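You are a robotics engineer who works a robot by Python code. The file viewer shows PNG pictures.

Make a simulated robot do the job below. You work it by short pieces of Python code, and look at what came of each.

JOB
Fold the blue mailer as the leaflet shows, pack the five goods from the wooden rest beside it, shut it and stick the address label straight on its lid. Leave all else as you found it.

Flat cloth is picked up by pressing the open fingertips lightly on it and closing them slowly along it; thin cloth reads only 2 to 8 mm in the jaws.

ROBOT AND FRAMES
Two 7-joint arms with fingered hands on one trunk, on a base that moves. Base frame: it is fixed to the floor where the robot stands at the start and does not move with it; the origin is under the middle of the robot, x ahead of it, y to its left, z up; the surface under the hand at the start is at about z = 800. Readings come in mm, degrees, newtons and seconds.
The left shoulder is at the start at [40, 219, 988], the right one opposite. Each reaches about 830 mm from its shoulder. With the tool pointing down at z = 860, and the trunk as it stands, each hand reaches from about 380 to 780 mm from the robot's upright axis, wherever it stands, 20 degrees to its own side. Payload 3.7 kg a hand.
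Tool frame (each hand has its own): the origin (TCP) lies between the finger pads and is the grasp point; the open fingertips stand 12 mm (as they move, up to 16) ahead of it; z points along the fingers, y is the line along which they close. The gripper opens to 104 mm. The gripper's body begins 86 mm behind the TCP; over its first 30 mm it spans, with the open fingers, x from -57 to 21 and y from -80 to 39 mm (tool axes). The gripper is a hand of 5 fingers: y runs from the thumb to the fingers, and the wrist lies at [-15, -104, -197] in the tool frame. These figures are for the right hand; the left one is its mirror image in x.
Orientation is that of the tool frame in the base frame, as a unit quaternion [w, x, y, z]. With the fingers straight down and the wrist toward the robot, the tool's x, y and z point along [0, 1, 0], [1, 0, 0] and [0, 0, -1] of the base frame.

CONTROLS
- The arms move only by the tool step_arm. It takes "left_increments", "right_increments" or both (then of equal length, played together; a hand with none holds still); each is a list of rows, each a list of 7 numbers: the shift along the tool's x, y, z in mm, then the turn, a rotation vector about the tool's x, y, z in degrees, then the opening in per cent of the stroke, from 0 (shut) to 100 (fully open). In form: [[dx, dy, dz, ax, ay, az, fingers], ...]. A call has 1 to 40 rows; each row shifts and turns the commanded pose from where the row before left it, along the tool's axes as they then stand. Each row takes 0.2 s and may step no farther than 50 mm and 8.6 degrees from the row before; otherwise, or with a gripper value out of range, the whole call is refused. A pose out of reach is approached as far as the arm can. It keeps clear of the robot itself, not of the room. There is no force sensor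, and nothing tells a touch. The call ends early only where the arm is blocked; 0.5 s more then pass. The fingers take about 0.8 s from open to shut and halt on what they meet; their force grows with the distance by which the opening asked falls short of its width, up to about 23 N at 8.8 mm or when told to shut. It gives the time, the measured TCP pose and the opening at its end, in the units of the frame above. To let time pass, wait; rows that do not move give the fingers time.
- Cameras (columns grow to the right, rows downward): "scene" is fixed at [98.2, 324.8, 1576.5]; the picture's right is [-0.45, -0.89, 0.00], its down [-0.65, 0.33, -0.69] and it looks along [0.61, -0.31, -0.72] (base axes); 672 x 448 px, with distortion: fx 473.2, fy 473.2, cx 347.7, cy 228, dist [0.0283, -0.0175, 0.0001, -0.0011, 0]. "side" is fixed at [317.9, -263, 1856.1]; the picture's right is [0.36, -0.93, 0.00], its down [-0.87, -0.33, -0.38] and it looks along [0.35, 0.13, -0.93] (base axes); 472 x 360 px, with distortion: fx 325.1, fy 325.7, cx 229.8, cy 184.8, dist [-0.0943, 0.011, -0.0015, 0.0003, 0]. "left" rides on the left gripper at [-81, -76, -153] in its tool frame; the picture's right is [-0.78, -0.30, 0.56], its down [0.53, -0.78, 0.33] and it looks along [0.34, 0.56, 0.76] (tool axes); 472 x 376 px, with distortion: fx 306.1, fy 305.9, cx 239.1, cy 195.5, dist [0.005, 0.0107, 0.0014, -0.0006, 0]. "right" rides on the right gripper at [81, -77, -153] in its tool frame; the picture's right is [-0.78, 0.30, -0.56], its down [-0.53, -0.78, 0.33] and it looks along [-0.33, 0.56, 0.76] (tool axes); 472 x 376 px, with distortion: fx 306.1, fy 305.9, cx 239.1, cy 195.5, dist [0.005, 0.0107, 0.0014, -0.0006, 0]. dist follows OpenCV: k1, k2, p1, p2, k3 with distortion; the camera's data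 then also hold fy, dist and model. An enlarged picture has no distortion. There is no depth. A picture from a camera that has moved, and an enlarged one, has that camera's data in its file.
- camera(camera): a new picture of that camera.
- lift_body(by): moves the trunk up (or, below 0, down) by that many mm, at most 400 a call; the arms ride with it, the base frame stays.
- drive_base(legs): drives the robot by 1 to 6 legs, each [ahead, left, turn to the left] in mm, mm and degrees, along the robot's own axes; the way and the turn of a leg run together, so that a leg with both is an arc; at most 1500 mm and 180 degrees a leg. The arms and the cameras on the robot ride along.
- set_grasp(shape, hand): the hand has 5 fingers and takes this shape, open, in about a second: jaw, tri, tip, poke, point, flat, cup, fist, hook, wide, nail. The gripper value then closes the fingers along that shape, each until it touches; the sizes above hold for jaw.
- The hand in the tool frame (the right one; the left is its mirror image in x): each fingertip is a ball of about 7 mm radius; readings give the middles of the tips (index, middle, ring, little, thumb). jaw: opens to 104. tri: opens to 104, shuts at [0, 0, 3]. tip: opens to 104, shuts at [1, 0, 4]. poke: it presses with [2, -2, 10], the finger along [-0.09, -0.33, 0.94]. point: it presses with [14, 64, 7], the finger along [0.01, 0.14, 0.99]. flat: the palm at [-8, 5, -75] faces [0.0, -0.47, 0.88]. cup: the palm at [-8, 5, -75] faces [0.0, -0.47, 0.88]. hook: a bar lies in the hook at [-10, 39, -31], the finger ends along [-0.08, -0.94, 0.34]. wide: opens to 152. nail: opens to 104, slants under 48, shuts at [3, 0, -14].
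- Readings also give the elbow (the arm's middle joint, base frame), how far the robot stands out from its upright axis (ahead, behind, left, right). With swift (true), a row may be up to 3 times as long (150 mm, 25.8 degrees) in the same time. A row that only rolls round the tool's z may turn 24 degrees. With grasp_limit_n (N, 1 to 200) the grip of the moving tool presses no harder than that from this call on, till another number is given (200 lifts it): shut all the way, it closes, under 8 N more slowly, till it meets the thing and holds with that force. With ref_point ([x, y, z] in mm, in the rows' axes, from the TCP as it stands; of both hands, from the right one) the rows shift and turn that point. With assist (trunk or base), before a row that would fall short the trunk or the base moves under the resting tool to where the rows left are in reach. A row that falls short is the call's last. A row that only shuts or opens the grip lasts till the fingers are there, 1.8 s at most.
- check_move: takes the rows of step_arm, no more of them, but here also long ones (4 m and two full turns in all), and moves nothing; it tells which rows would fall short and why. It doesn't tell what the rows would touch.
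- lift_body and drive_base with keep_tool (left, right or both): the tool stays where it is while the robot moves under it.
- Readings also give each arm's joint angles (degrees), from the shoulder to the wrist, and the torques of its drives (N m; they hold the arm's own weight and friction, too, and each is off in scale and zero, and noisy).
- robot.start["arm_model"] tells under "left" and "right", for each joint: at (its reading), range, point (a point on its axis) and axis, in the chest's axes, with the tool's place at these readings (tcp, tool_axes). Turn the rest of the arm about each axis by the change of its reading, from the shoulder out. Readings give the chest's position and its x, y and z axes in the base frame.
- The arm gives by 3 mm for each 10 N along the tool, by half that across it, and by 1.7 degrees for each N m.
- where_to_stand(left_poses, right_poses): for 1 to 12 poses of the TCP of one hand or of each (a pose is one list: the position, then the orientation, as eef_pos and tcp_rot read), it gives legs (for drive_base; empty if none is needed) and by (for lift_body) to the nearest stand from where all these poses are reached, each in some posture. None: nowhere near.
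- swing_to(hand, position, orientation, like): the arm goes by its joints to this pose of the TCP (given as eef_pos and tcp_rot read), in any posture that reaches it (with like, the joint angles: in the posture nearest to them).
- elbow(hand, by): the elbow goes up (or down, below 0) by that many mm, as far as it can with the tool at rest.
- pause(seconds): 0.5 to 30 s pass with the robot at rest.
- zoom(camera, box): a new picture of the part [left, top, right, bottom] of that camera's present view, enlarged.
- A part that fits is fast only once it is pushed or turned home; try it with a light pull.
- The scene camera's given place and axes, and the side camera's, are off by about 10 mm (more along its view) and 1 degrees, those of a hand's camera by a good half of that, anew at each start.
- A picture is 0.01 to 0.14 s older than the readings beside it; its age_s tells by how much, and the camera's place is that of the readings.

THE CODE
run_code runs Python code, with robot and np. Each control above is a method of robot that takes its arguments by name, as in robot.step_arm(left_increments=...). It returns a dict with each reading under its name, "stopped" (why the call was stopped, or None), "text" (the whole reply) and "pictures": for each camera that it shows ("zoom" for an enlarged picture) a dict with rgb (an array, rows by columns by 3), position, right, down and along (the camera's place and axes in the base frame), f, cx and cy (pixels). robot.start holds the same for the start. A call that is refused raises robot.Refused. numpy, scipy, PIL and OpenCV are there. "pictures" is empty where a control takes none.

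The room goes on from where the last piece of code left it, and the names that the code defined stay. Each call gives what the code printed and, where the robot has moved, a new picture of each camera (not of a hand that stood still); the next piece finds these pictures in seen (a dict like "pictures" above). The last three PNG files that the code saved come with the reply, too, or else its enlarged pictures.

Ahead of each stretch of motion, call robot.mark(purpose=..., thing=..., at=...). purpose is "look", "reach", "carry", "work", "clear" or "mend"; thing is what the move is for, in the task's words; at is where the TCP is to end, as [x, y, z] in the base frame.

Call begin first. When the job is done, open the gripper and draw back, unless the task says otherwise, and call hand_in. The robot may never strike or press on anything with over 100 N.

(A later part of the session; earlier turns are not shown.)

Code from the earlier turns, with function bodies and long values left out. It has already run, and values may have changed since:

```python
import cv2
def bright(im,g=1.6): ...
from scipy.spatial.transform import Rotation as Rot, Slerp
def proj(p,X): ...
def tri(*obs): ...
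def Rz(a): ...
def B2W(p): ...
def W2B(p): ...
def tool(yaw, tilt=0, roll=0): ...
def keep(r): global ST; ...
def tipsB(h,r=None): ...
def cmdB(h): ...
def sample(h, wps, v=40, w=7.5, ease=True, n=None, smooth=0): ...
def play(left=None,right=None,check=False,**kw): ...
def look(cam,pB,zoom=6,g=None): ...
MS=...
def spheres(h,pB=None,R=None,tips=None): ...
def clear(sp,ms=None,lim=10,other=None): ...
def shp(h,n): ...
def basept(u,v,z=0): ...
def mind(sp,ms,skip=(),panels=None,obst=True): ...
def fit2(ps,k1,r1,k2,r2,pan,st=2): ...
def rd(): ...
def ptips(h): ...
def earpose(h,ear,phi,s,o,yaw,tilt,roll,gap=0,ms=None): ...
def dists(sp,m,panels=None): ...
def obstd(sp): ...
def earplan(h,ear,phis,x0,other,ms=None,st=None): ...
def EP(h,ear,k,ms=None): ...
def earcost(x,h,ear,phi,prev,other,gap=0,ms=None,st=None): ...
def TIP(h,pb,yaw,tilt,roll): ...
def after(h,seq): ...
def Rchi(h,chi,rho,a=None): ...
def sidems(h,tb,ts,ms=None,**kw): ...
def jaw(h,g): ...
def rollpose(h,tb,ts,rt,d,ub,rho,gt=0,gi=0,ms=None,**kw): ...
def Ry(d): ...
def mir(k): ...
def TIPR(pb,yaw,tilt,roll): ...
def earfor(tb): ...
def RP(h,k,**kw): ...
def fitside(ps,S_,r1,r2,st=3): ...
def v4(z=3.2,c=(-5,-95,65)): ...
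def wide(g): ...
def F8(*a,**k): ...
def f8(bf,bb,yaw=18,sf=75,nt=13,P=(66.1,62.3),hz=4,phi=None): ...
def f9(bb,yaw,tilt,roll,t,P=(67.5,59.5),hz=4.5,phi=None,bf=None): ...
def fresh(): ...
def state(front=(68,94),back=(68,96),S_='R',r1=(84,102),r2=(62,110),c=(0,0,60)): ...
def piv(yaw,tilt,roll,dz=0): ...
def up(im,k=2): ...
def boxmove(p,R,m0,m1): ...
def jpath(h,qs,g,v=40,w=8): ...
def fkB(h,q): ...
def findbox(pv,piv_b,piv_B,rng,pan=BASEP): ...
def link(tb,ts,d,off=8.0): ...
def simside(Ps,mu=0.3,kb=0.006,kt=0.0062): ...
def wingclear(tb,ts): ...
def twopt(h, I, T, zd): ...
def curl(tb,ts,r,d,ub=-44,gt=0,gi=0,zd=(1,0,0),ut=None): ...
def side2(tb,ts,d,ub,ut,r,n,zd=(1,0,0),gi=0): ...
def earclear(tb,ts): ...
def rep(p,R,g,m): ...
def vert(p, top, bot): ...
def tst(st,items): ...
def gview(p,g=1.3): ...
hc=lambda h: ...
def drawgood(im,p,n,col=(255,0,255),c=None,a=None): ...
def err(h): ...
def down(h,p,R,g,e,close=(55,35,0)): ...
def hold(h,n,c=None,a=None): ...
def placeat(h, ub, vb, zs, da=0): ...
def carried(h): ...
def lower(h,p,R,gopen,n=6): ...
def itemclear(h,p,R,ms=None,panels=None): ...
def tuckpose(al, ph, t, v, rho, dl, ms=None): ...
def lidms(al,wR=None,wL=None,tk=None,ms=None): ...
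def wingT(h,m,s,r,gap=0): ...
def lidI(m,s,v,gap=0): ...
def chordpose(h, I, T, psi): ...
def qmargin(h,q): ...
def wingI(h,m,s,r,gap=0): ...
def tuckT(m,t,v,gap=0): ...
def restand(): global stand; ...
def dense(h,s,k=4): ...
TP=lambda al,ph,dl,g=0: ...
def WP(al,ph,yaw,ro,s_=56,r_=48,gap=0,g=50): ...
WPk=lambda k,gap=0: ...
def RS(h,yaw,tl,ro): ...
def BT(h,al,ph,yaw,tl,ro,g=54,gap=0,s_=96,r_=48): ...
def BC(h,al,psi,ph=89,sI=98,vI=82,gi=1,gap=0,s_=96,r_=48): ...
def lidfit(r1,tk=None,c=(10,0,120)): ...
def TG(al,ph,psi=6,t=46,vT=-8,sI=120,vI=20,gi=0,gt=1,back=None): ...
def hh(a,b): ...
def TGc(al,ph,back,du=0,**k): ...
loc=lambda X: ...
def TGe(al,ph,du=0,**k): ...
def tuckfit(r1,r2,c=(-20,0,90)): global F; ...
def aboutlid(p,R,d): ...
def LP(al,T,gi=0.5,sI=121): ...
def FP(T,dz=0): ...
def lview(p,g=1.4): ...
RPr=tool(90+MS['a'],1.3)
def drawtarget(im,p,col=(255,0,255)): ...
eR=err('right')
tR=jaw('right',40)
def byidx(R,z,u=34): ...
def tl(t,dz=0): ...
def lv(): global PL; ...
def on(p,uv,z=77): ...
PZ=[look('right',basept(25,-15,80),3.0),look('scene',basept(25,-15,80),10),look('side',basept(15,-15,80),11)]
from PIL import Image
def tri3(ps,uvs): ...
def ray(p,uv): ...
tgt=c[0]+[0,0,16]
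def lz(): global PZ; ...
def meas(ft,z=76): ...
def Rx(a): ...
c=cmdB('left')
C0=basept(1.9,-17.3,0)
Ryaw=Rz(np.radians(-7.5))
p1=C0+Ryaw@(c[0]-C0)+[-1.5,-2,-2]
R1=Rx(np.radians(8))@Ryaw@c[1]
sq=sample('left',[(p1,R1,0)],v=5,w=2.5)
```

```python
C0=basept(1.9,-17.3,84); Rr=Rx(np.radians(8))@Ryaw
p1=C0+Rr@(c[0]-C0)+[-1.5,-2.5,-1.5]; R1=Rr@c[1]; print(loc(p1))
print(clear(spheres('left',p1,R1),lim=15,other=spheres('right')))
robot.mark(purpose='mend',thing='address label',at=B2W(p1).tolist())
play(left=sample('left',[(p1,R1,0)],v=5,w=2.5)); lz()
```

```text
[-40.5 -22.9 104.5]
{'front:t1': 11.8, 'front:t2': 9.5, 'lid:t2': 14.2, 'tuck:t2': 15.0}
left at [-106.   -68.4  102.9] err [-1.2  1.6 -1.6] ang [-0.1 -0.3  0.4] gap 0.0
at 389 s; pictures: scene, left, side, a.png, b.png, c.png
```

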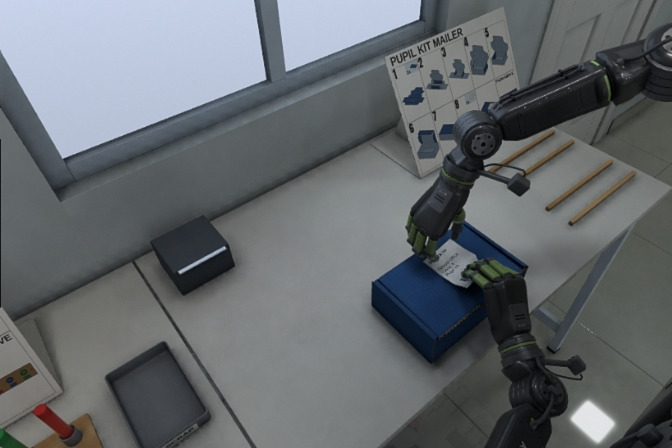

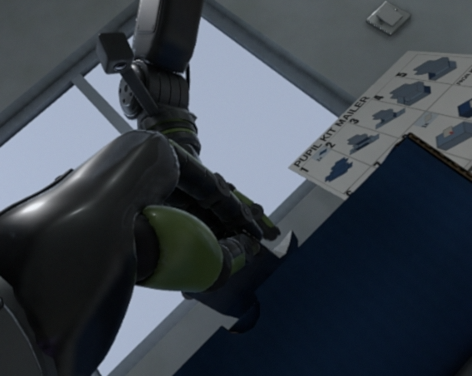

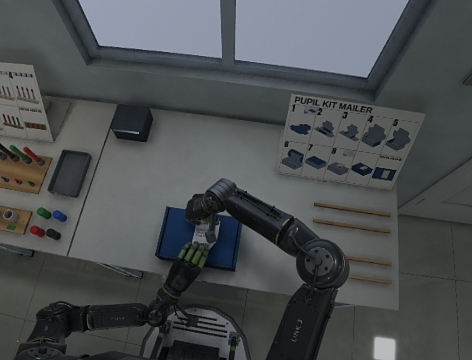

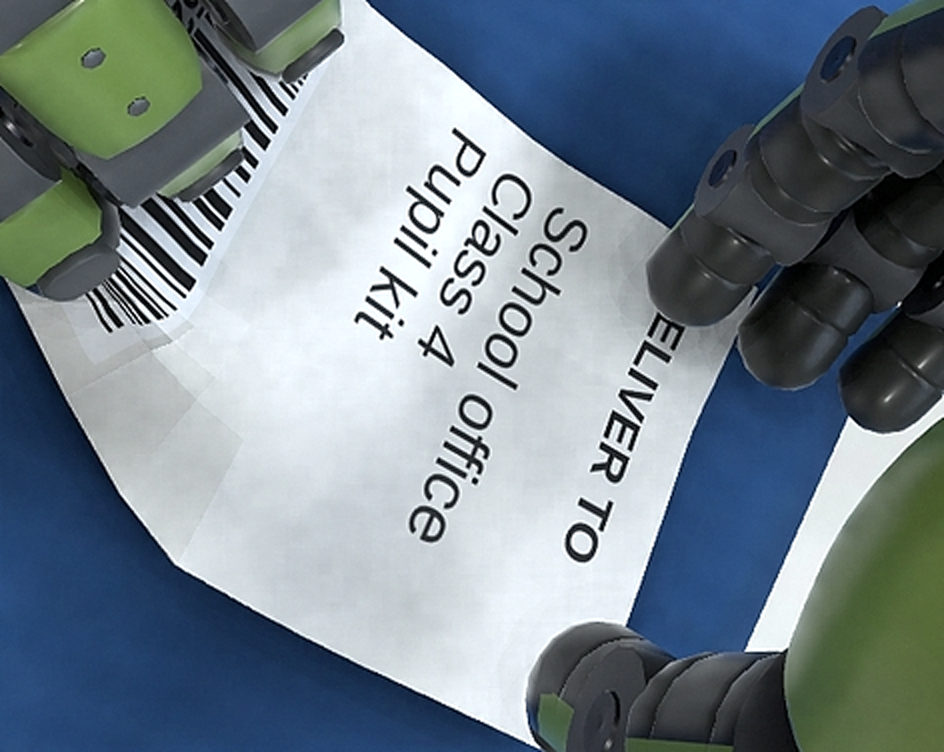

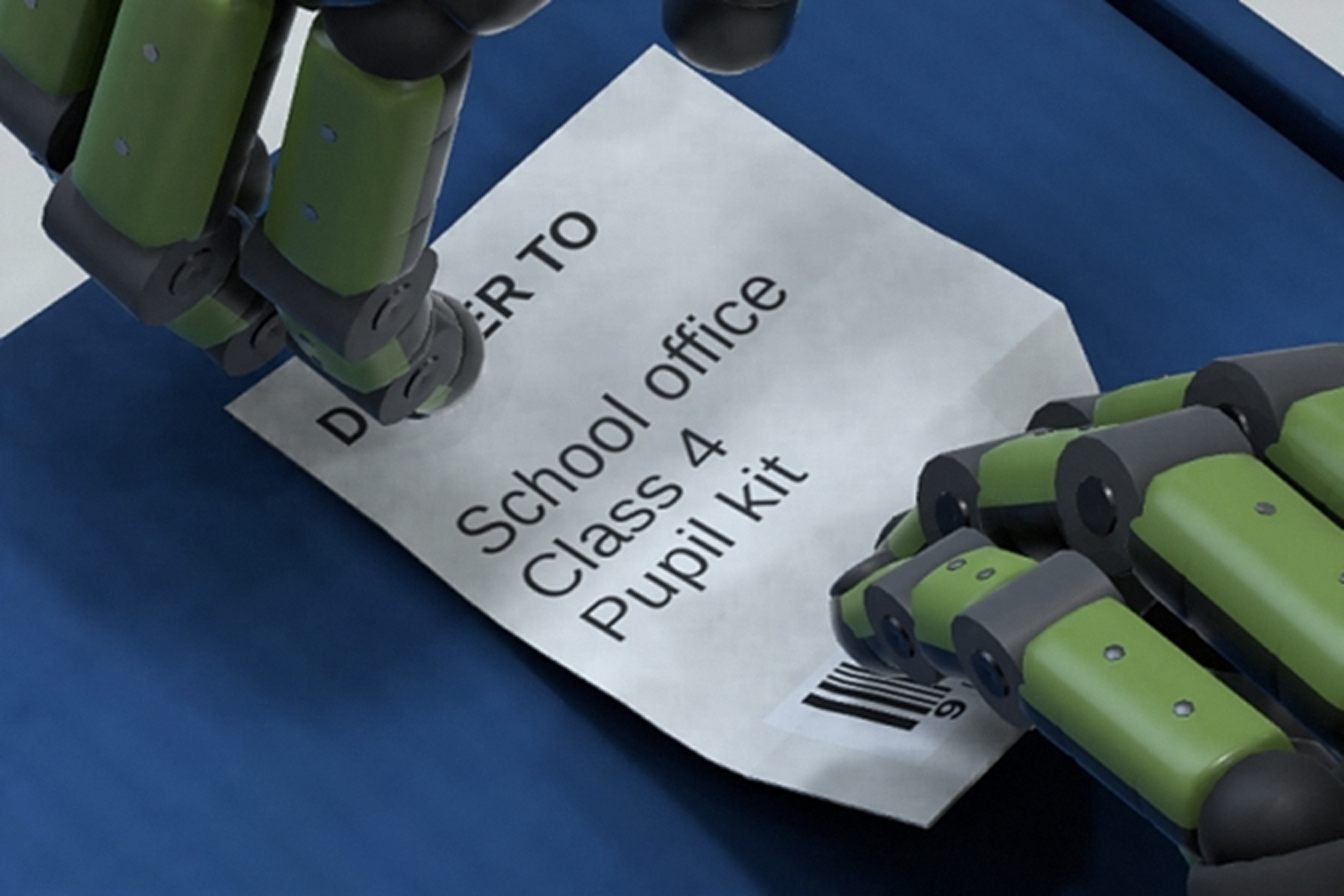

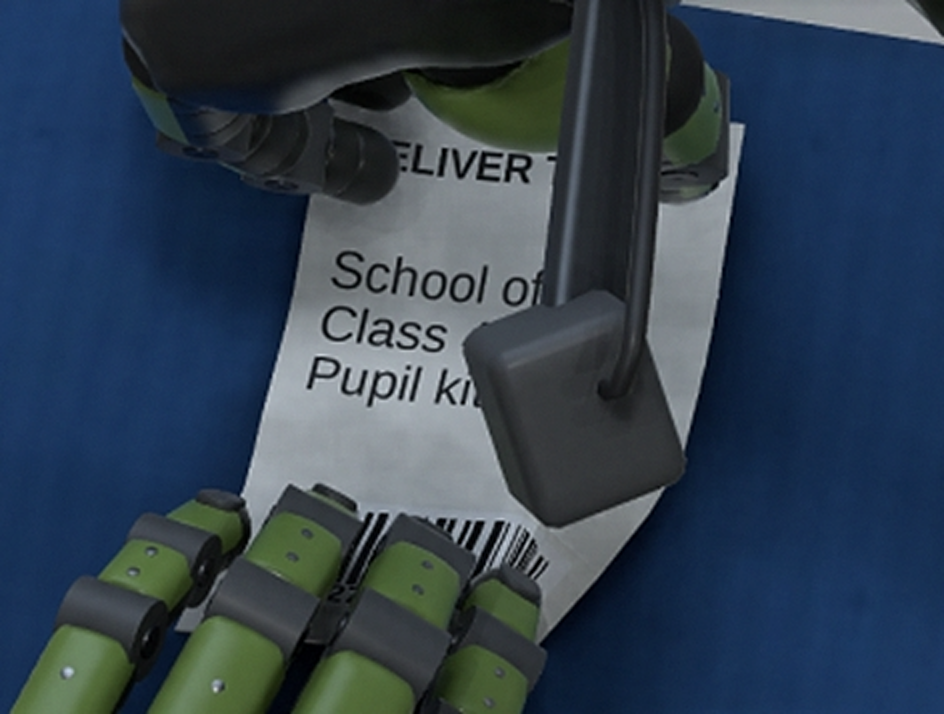

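```python
M2=meas({'FL':[None,(224,408),None],'FR':[None,(655,44),(745,124)],'O':[(582,545),(575,230),None],'R':[(612,462),(510,293),(520,168)],'S':[(563,228),(482,531),(347,272)],'l':[(500,378),(623,413),(480,283)],'e':[(427,527),(765,293),None],'4':[(440,340),(703,448),None],'P':[(465,150),(605,615),(322,375)],'t':[(375,327),(788,470),None],'Rk':[(176,566),(1063,302),None],'NL':[None,(928,827),(175,631)],'D':[None,(340,425),None]})
for a,b in [('S','e'),('P','t'),('R','O')]:
    d=M2[b]-M2[a]; print(a,b,np.degrees(np.arctan2(d[0],-d[1])).round(1), np.degrees(np.arctan2(d[2],-d[1])).round(1))
sd=PZ[2]
for e in [[(308,197),(283,340),(252,480)],[(745,124),(722,280),(692,440)]]:
    print([on(sd,((x-.5)/2,(y-.5)/2),z)[:2] for (x,y),z in zip(e,(81,83,93))])
```

```text
FL on z [array([55.5, 18.3, 76. ]), array([52.9, 21.6, 81. ]), array([50.3, 24.9, 86. ])]
FR [ 56.8 -55.4  87.2] [0.1 0.1]
O [ 43.6 -29.3  82.3] [1.1 1.1]
R [ 43.2 -17.   80.8] [1.6 0.6 1.1]
S [20.9  9.9 77.9] [1.9 1.2 0.8]
l [ 22.1 -14.3  80.2] [1.5 0.6 0.9]
e [ 21.1 -37.5  85. ] [1.1 1.1]
4 [ 10.3 -15.1  83.9] [1.1 1.1]
P [ 1.4 10.3 81.6] [1.9 1.4 0.5]
t [  0.9 -18.5  86.3] [0.9 0.9]
Rk [ -7.  -55.5  95.5] [1.3 1.3]
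NL [-50.5  22.2 107.3] [0.1 0.1]
D on z [array([44.9,  9.6, 76. ]), array([42.4, 13. , 81. ]), array([39.8, 16.3, 86. ])]
S e 0.3 8.5
P t -1.0 9.1
R O 2.0 6.9
[array([33.1, 19.2]), array([ 6.7, 18.1]), array([-20.4,  16.9])]
[array([ 58.6, -54.9]), array([ 29.5, -55.9]), array([ -1.5, -56.5])]
at 389 s; pictures: none, as the robot has not moved
```

```python
print(RPr.round(2), eR, tR.round(1))
cl=cmdB('left'); C0=basept(30,-18,84); Rr=Rz(np.radians(-1.0))
p1=C0+Rr@(cl[0]-C0)+[0,-0.8,0]; R1=Rr@cl[1]
Rp=tool(90+MS['a'],1.3)
pa=byidx(Rp,93,33); pb=byidx(Rp,83.5,33)
print(loc(pa),loc(pb),loc(pb+tR@Rp.T))
sR=sample('right',[(pa,Rp,40),(pb,Rp,40)],v=4,w=4); sL=sample('left',[(p1,R1,0)],n=3)
print(len(sR),[ (loc(s[0]+tR@s[1].T)[[0,4],2]) for s in sR])
print(clear(spheres('right',pb,Rp),lim=10,other=spheres('left')))
```

```text
[[-1. -0. -0.]
 [-0.  1.  0.]
 [ 0.  0. -1.]] [-0.5  0.6  0.7] [[  6.2  27.6   4. ]
 [-11.   27.7   4. ]
 [-27.5  28.7   0.5]
 [-42.6  28.6 -14.5]
 [  0.  -28.2   2.6]]
[ 39.6 -20.3  96. ] [ 39.6 -20.3  86.5] [[ 33.5   7.4  83.1]
 [ 50.6   7.5  83.1]
 [ 67.1   8.4  86.6]
 [ 82.3   8.  101.7]
 [ 39.6 -48.4  83.2]]
8 [array([ 97.9, 112. ]), array([ 96.5, 107.1]), array([ 95.2, 102.2]), array([93.9, 97.3]), array([92.4, 92.5]), array([88.7, 88.8]), array([85. , 85.1]), array([83.1, 83.2])]
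{'back:r3': 6.1, 'lid:i3': -0.1, 'lid:m2': 8.5, 'lid:m3': -1.0, 'lid:r3': 0.9, 'lid:t3': -2.8}
at 389 s; pictures: none, as the robot has not moved
```

```python
robot.mark(purpose='work',thing='address label',at=B2W(pb).tolist())
play(left=sL,right=sR); lz(); print(loc(tipsB('right')))
```

```text
left at [-106.1  -69.9  102.2] err [-1.3 -0.3 -2.3] ang [-0.1 -0.   0.2] gap 0.0
right at [-24.  -66.8  90.8] err [0.6 0.6 4.3] ang [-0.  -0.1 -0.3] gap 42.2
[[ 34.3   8.7  87.8]
 [ 52.4   8.3  87.5]
 [ 68.8   8.1  90. ]
 [ 83.4  11.  104. ]
 [ 39.6 -49.6  87.2]]
at 391 s; pictures: scene, right, side, a.png, b.png, c.png
```

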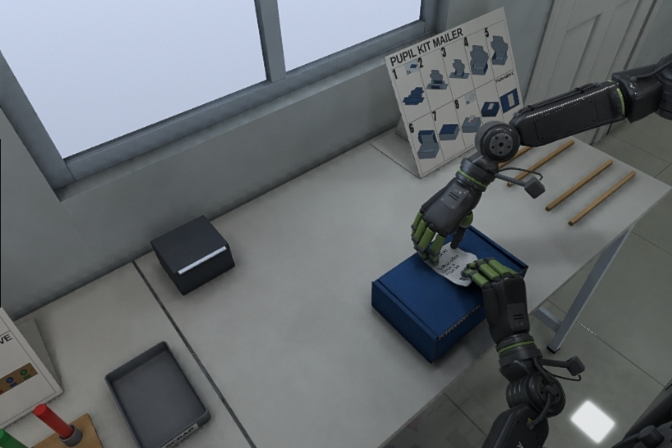

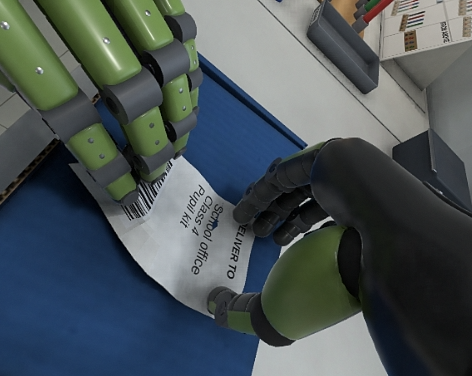

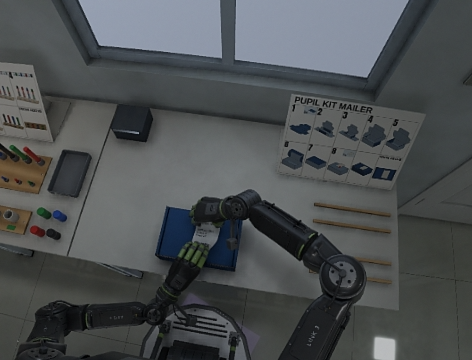

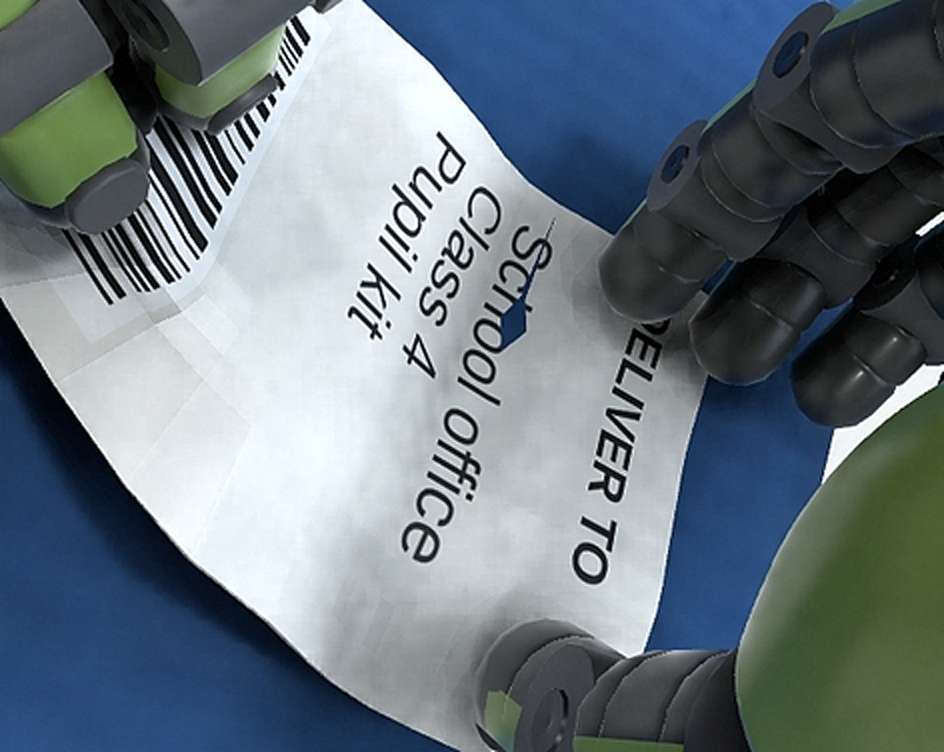

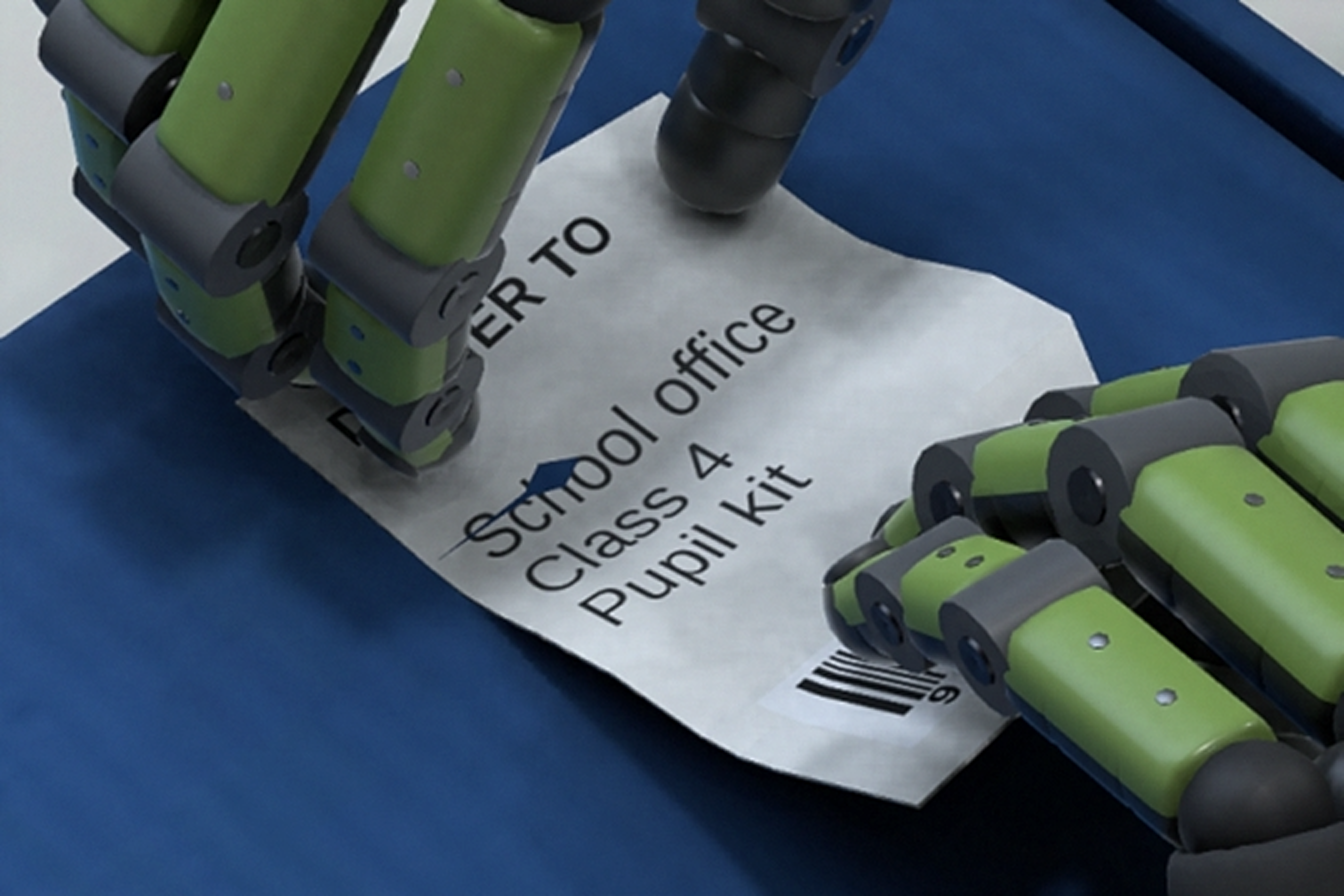

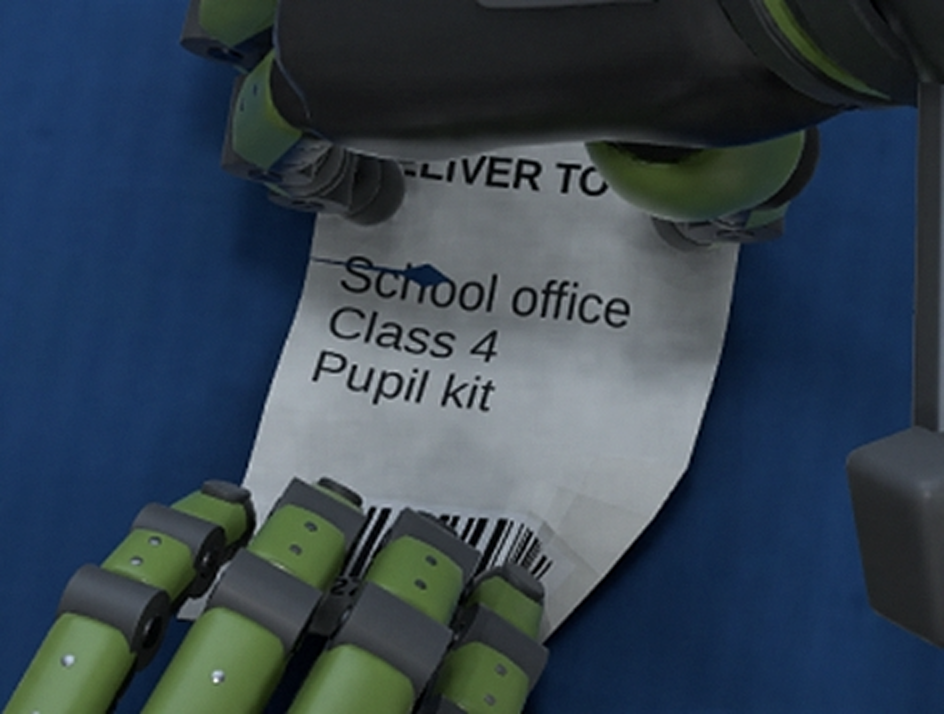

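```python
M3=meas({'FL':[None,(235,402),None],'FR':[None,(663,92),None],'O':[(590,568),(588,238),(592,183)],'R':[(608,478),(517,305),(528,176)],'S':[(532,245),(492,535),(357,275)],'l':[(478,392),(632,432),(493,293)],'e':[(420,547),(772,318),(617,311)],'4':[(420,358),(712,464),(484,347)],'P':[(443,155),(603,608),(327,368)],'t':[(364,328),(793,478),(487,398)],'Rk':[(187,558),(1070,315),(689,467)],'diam':[(513,325),(550,475),(428,275)],'k':[(554,220),(442,558),(312,260)]})
for a,b in [('S','e'),('P','t'),('R','O'),('k','diam')]:
    d=M3[b]-M3[a]; print(a,b,np.degrees(np.arctan2(d[0],-d[1])).round(1), np.degrees(np.arctan2(d[2],-d[1])).round(1))
```

```text
FL on z [array([55.3, 16.7, 76. ]), array([52.7, 20. , 81. ]), array([50.1, 23.3, 86. ])]
FR on z [array([ 56.6, -58.9,  76. ]), array([ 54. , -55.1,  81. ]), array([ 51.4, -51.2,  86. ])]
O [ 43.6 -30.9  80. ] [1.1 0.7 1. ]
R [ 43.1 -18.3  78. ] [1.  0.3 0.8]
S [21.2  8.2 75.8] [1.3 0.7 0.7]
l [ 21.8 -16.   75.7] [1.1 0.4 0.7]
e [ 21.3 -39.1  79.1] [1.4 0.7 1. ]
4 [ 11.3 -17.3  78.8] [1.1 0.4 1.1]
P [ 2.9  9.4 80.7] [1.8 1.1 0.7]
t [  1.7 -19.9  83.1] [1.1 0.5 0.9]
Rk [ -6.8 -57.   92. ] [1.5 0.7 0.8]
diam [23.4 -4.1 75.1] [1.4 0.7 0.7]
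k [23.  15.4 75.1] [1.6 1.  1.7]
S e 0.1 4.0
P t -2.4 4.7
R O 2.3 9.0
k diam 1.3 -0.0
at 391 s; pictures: none, as the robot has not moved
```

```python
cl=cmdB('left'); R0=cl[1]
back=np.array([-1,0.25,0]); 
w1=cl[0]+[-2,0.5,8]; w2=w1+back*30+[0,0,3]; w3=w2+back*30+[0,0,4]
sL=sample('left',[(w1,R0,24),(w2,R0,30),(w3,R0,30)],v=10)
for s in sL:
    tp=jaw('left',s[2]); print(loc(s[0]),round(s[2]),loc(s[0]+tp@s[1].T)[[0,1,4]].round(0).tolist(),mind(spheres('left',s[0],s[1],tp),MS))
play(left=sL,check=True)
```

```text
[-41.7 -22.2 108.8] 13 [[-37.0, -34.0, 118.0], [-31.0, -19.0, 123.0], [-43.0, -17.0, 95.0]] (1.965381117354406, 'front:t2')
[-47.4 -20.8 113. ] 25 [[-41.0, -35.0, 128.0], [-35.0, -20.0, 132.0], [-50.0, -14.0, 94.0]] (0.761494551874069, 'front:t2')
[-55.9 -18.6 113.8] 27 [[-49.0, -33.0, 129.0], [-43.0, -18.0, 134.0], [-59.0, -11.0, 94.0]] (0.5441974565404539, 'front:t2')
[-64.4 -16.5 114.7] 28 [[-58.0, -31.0, 131.0], [-51.0, -16.0, 136.0], [-67.0, -9.0, 94.0]] (3.941172078004504, 'front:t2')
[-72.9 -14.4 115.5] 30 [[-66.0, -29.0, 132.0], [-60.0, -14.0, 137.0], [-76.0, -6.0, 94.0]] (7.425295610053993, 'front:t3')
[-81.4 -12.3 116.7] 30 [[-75.0, -27.0, 134.0], [-68.0, -12.0, 138.0], [-85.0, -4.0, 95.0]] (10.216790494769796, 'front:t3')
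[-89.9 -10.1 117.8] 30 [[-83.0, -25.0, 135.0], [-77.0, -10.0, 139.0], [-93.0, -2.0, 96.0]] (14.730751552533732, 'front:t3')
[-98.4  -8.  118.9] 30 [[-91.0, -23.0, 136.0], [-85.0, -8.0, 141.0], [-102.0, 0.0, 97.0]] (21.16892508140029, 'front:t3')
[-102.6   -7.   119.5] 30 [[-96.0, -22.0, 136.0], [-89.0, -7.0, 141.0], [-106.0, 1.0, 98.0]] (24.106754731863468, 'front:t3')
every row is in reach
left fingertips at the last pose, as now bent (base frame): [[402.0, -129.0, 924.0], [405.0, -113.0, 929.0], [404.0, -98.0, 934.0], [396.0, -82.0, 944.0], [399.0, -123.0, 922.0]]
at 391 s; pictures: scene, side
```

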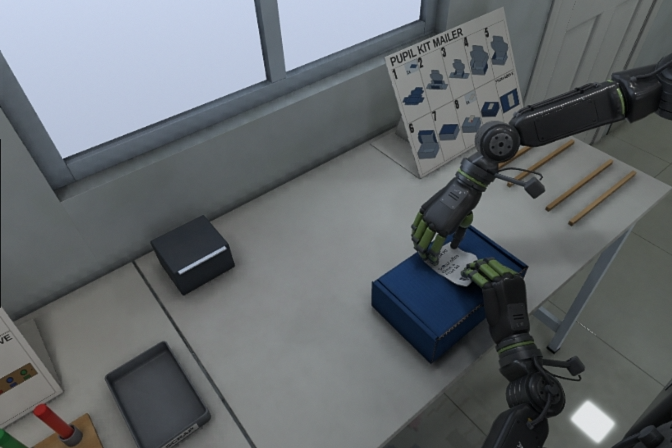

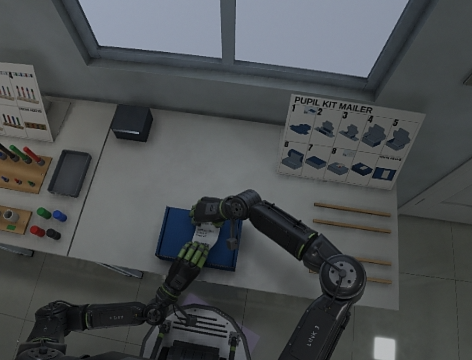

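```python
w1=cl[0]+[-1,0.5,9]; w2=w1+back*26+[0,0,6]; w3=w2+back*26+[0,0,6]
sL=sample('left',[(w1,Ry(4)@R0,24),(w2,Ry(10)@R0,30),(w3,Ry(16)@R0,30)],v=9)
for s in sL:
    tp=jaw('left',s[2]); print(loc(s[0]),round(s[2]),loc(s[0]+tp@s[1].T)[[4]].round(0).tolist(),mind(spheres('left',s[0],s[1],tp),MS))
robot.mark(purpose='clear',thing='address label',at=B2W(w3).tolist())
play(left=sL); lz(); print(loc(tipsB('right')))
```

```text
[-41.  -22.2 108.5] 11 [[-42.0, -18.0, 96.0]] (3.304681644302443, 'front:t2')
[-44.4 -21.3 114.1] 25 [[-48.0, -14.0, 95.0]] (4.334551586223359, 'front:t2')
[-51.9 -19.4 115.9] 26 [[-57.0, -12.0, 96.0]] (4.870914046566789, 'front:t2')
[-59.5 -17.5 117.6] 28 [[-65.0, -10.0, 97.0]] (8.443854819053286, 'front:t2')
[-67.1 -15.6 119.4] 30 [[-74.0, -8.0, 99.0]] (12.571320657132436, 'front:t3')
[-74.7 -13.7 121.1] 30 [[-82.0, -6.0, 101.0]] (14.913323969160526, 'front:t3')
[-82.2 -11.8 122.9] 30 [[-90.0, -4.0, 103.0]] (18.663646701974457, 'front:t3')
[-89.8  -9.9 124.6] 30 [[-99.0, -2.0, 105.0]] (24.299371234771, 'front:t3')
[-93.6  -9.  125.5] 30 [[-103.0, -1.0, 106.0]] (27.563751599123684, 'front:t3')
left at [-159.3  -56.8  126.6] err [-1.5 -0.7  1.1] ang [-0.   0.2  0. ] gap 31.9
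[[ 34.3   8.3  86. ]
 [ 52.4   7.9  85.7]
 [ 68.8   7.7  88.1]
 [ 83.4  10.6 102.1]
 [ 40.  -48.5  85.7]]
at 394 s; pictures: scene, left, side, a.png, b.png, c.png
```

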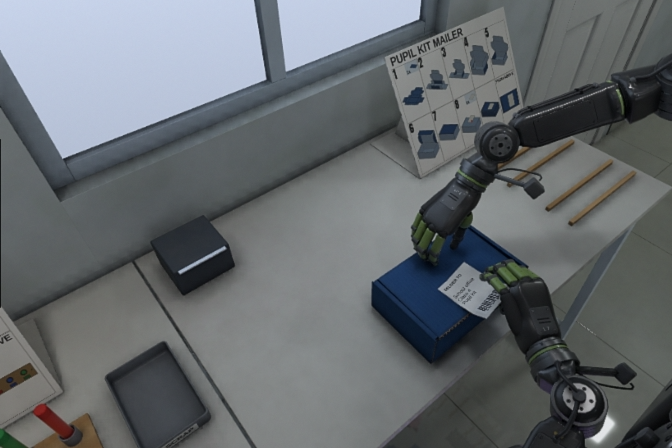

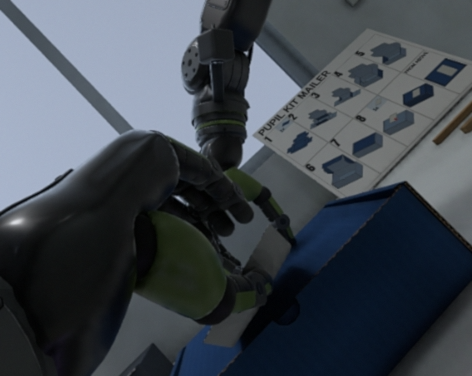

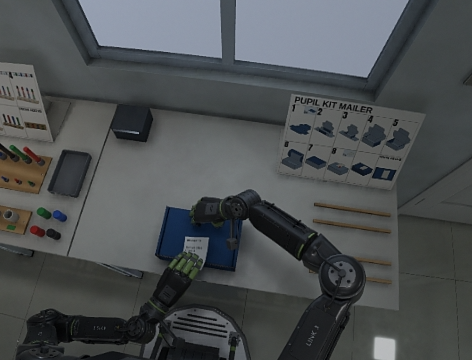

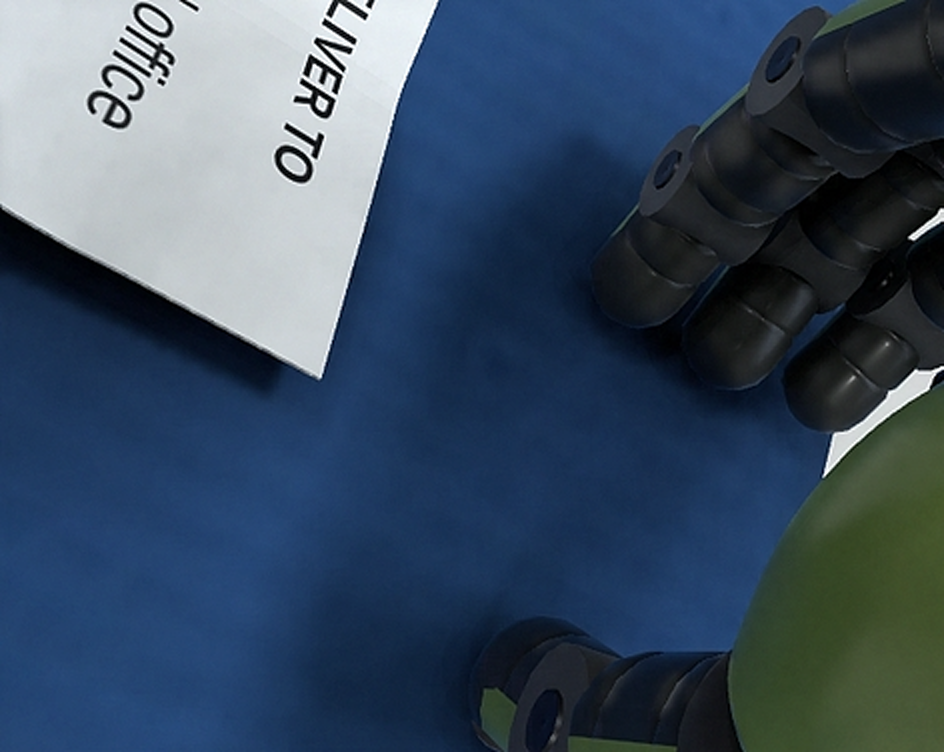

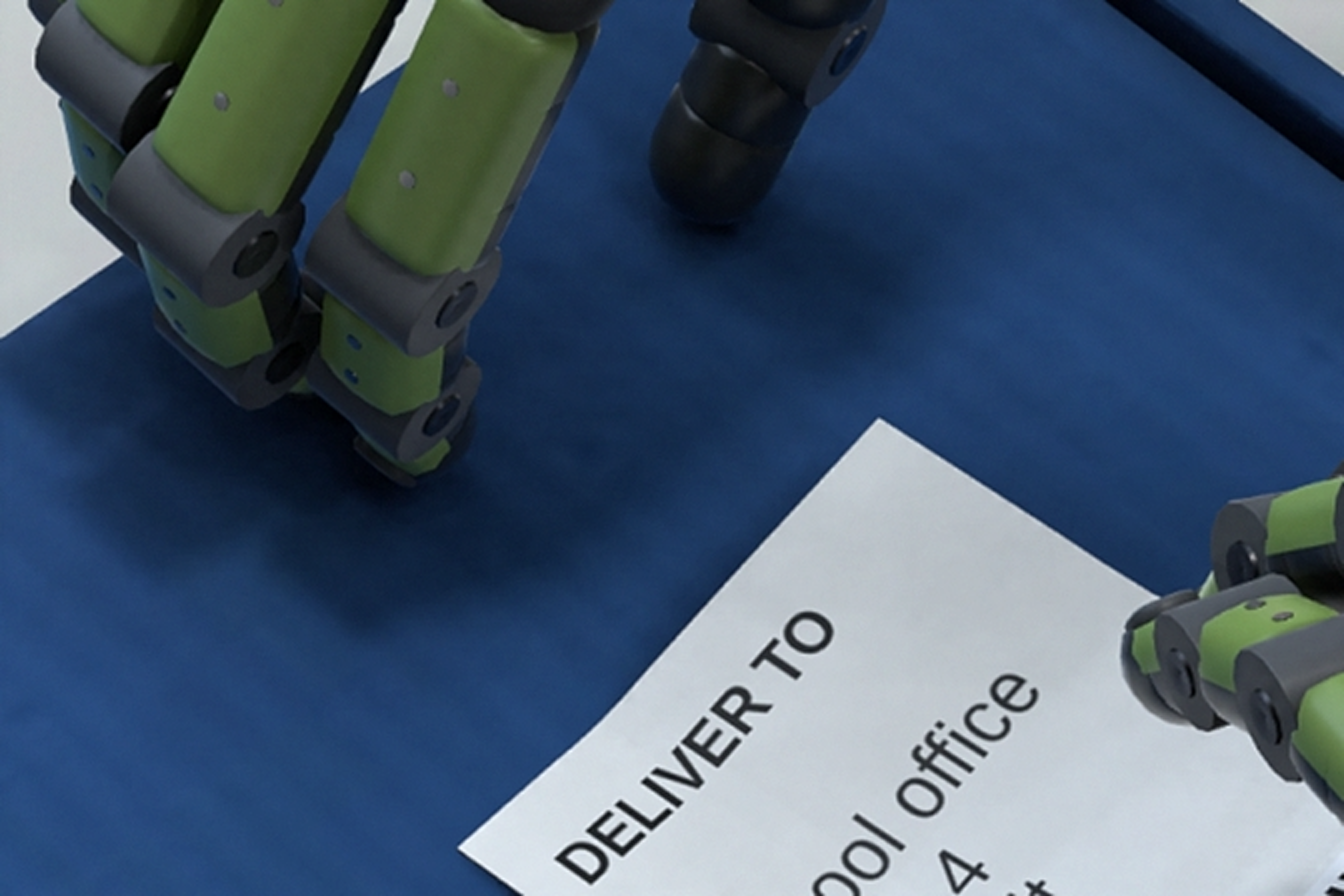

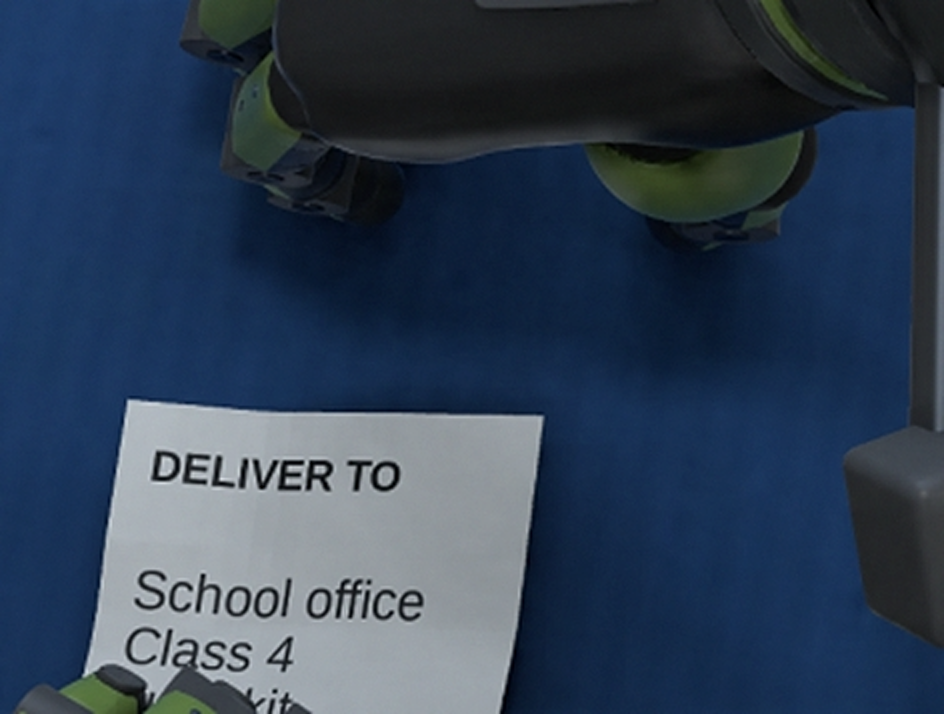

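```python
th=tipsB('left')[4]; print(loc(tipsB('left')))
PZ=[look('left',th,2.2),look('scene',th+[25,0,0],7),look('right',th+[30,0,0],2.2)]
for p,n in zip(PZ,['a.png','b.png','c.png']):
    im=bright(p['rgb'],1.7 if n=='a.png' else 1.3)
    im=cv2.resize(np.ascontiguousarray(im),None,fx=2,fy=2,interpolation=cv2.INTER_CUBIC)
    for t in tipsB('left'):
        uv=proj(p,B2W(t))[0]*2+0.5; cv2.circle(im,(int(uv[0]),int(uv[1])),4,(255,0,0),1)
    Image.fromarray(im).save(n)
```

```text
[[ -83.4  -24.6  141.1]
 [ -76.3   -9.8  144. ]
 [ -71.7    6.5  149.8]
 [ -74.    21.   160.3]
 [-104.4   -1.8  105.5]]
at 394 s; pictures: a.png, b.png, c.png
```

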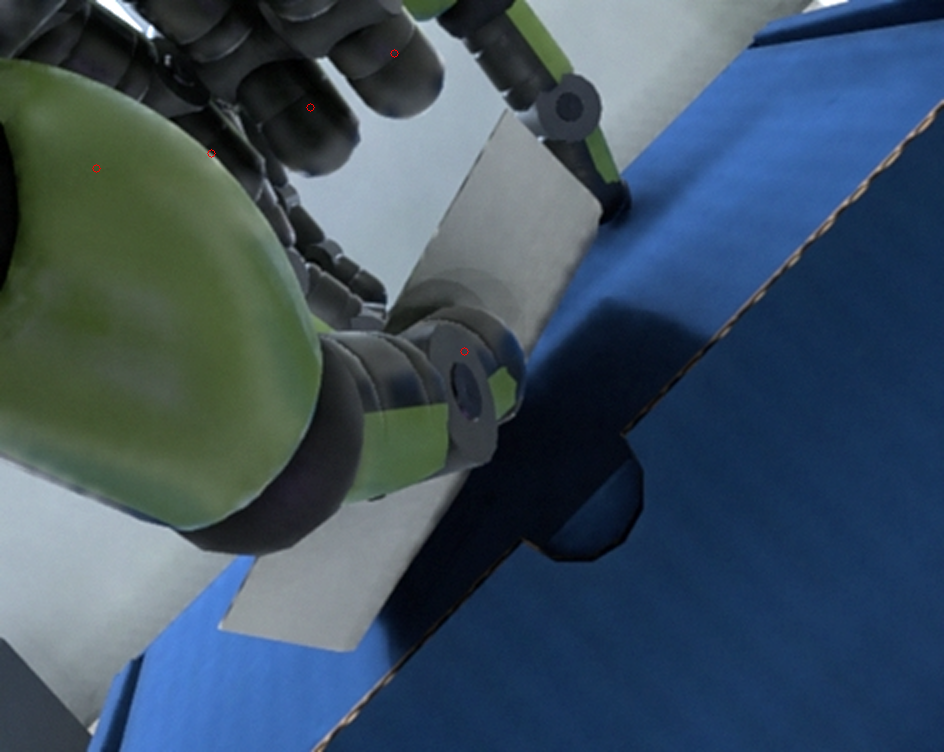

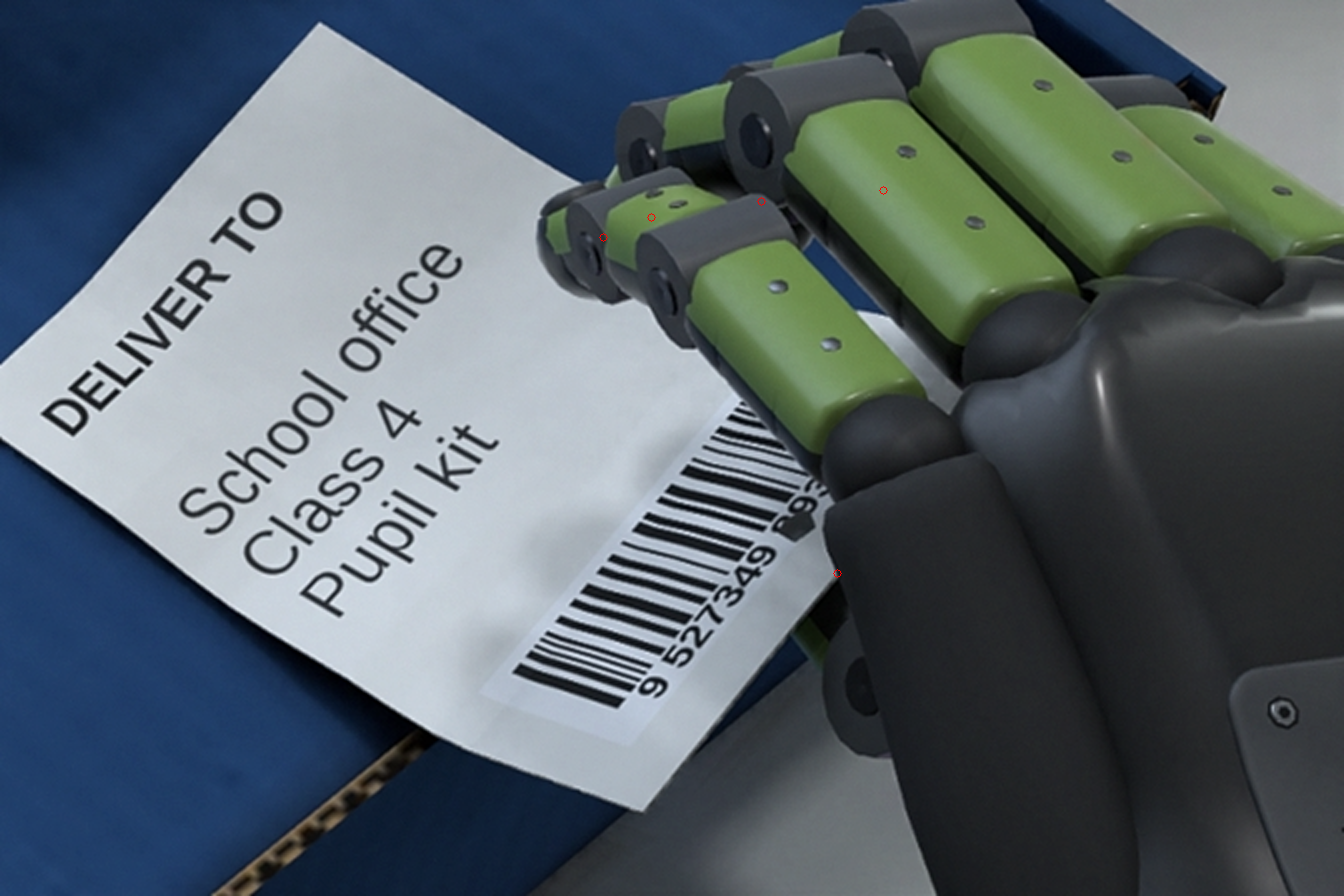

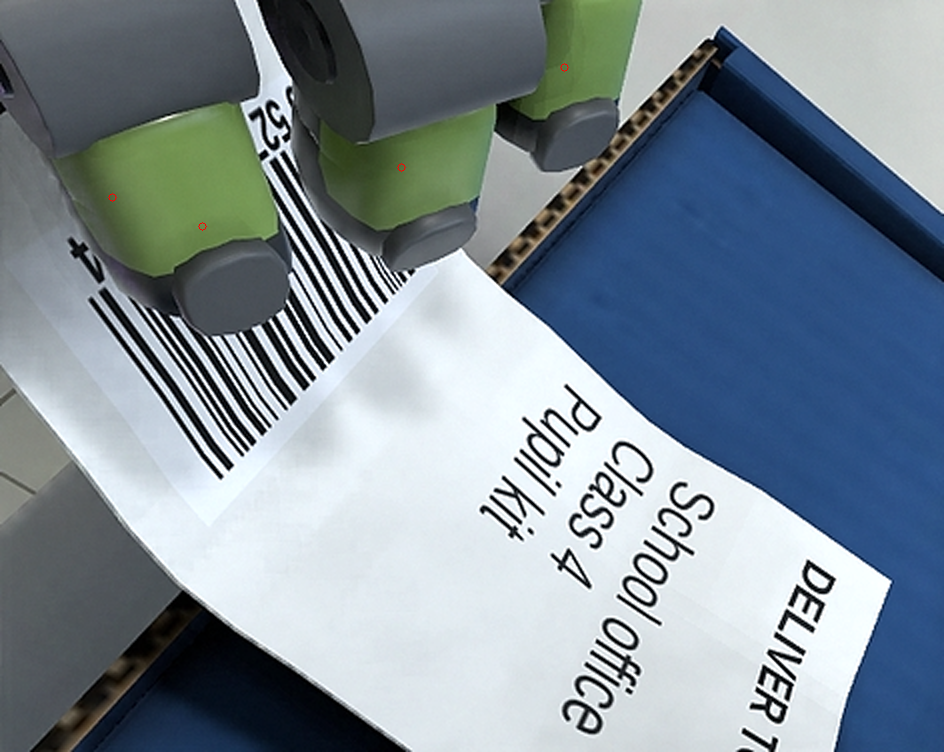

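```python
cc=basept(-55,0,92)
PZ=[look('right',cc,1.35),look('scene',cc,6),look('side',cc,8)]
for p,n in zip(PZ,['a.png','b.png','c.png']):
    im=bright(p['rgb'],1.3)
    im=cv2.resize(np.ascontiguousarray(im),None,fx=2,fy=2,interpolation=cv2.INTER_CUBIC)
    Image.fromarray(im).save(n)
print(ST['right_joint_torques'] if 'right_joint_torques' in ST else list(ST.keys()))
```

```text
['stopped', 't', 'left_eef_pos', 'left_tcp_rot', 'left_finger_gap', 'left_shape', 'left_fingertips', 'left_joint angles', 'left_joint torques', 'left_elbow', 'right_eef_pos', 'right_tcp_rot', 'right_finger_gap', 'right_shape', 'right_fingertips', 'right_joint angles', 'right_joint torques', 'right_elbow', "left joints allow a turn about the tool's z of", 'trunk travel left (down, up)', 'robot x, y, heading', 'stands out', 'chest position', 'chest axes']
at 394 s; pictures: a.png, b.png, c.png
```

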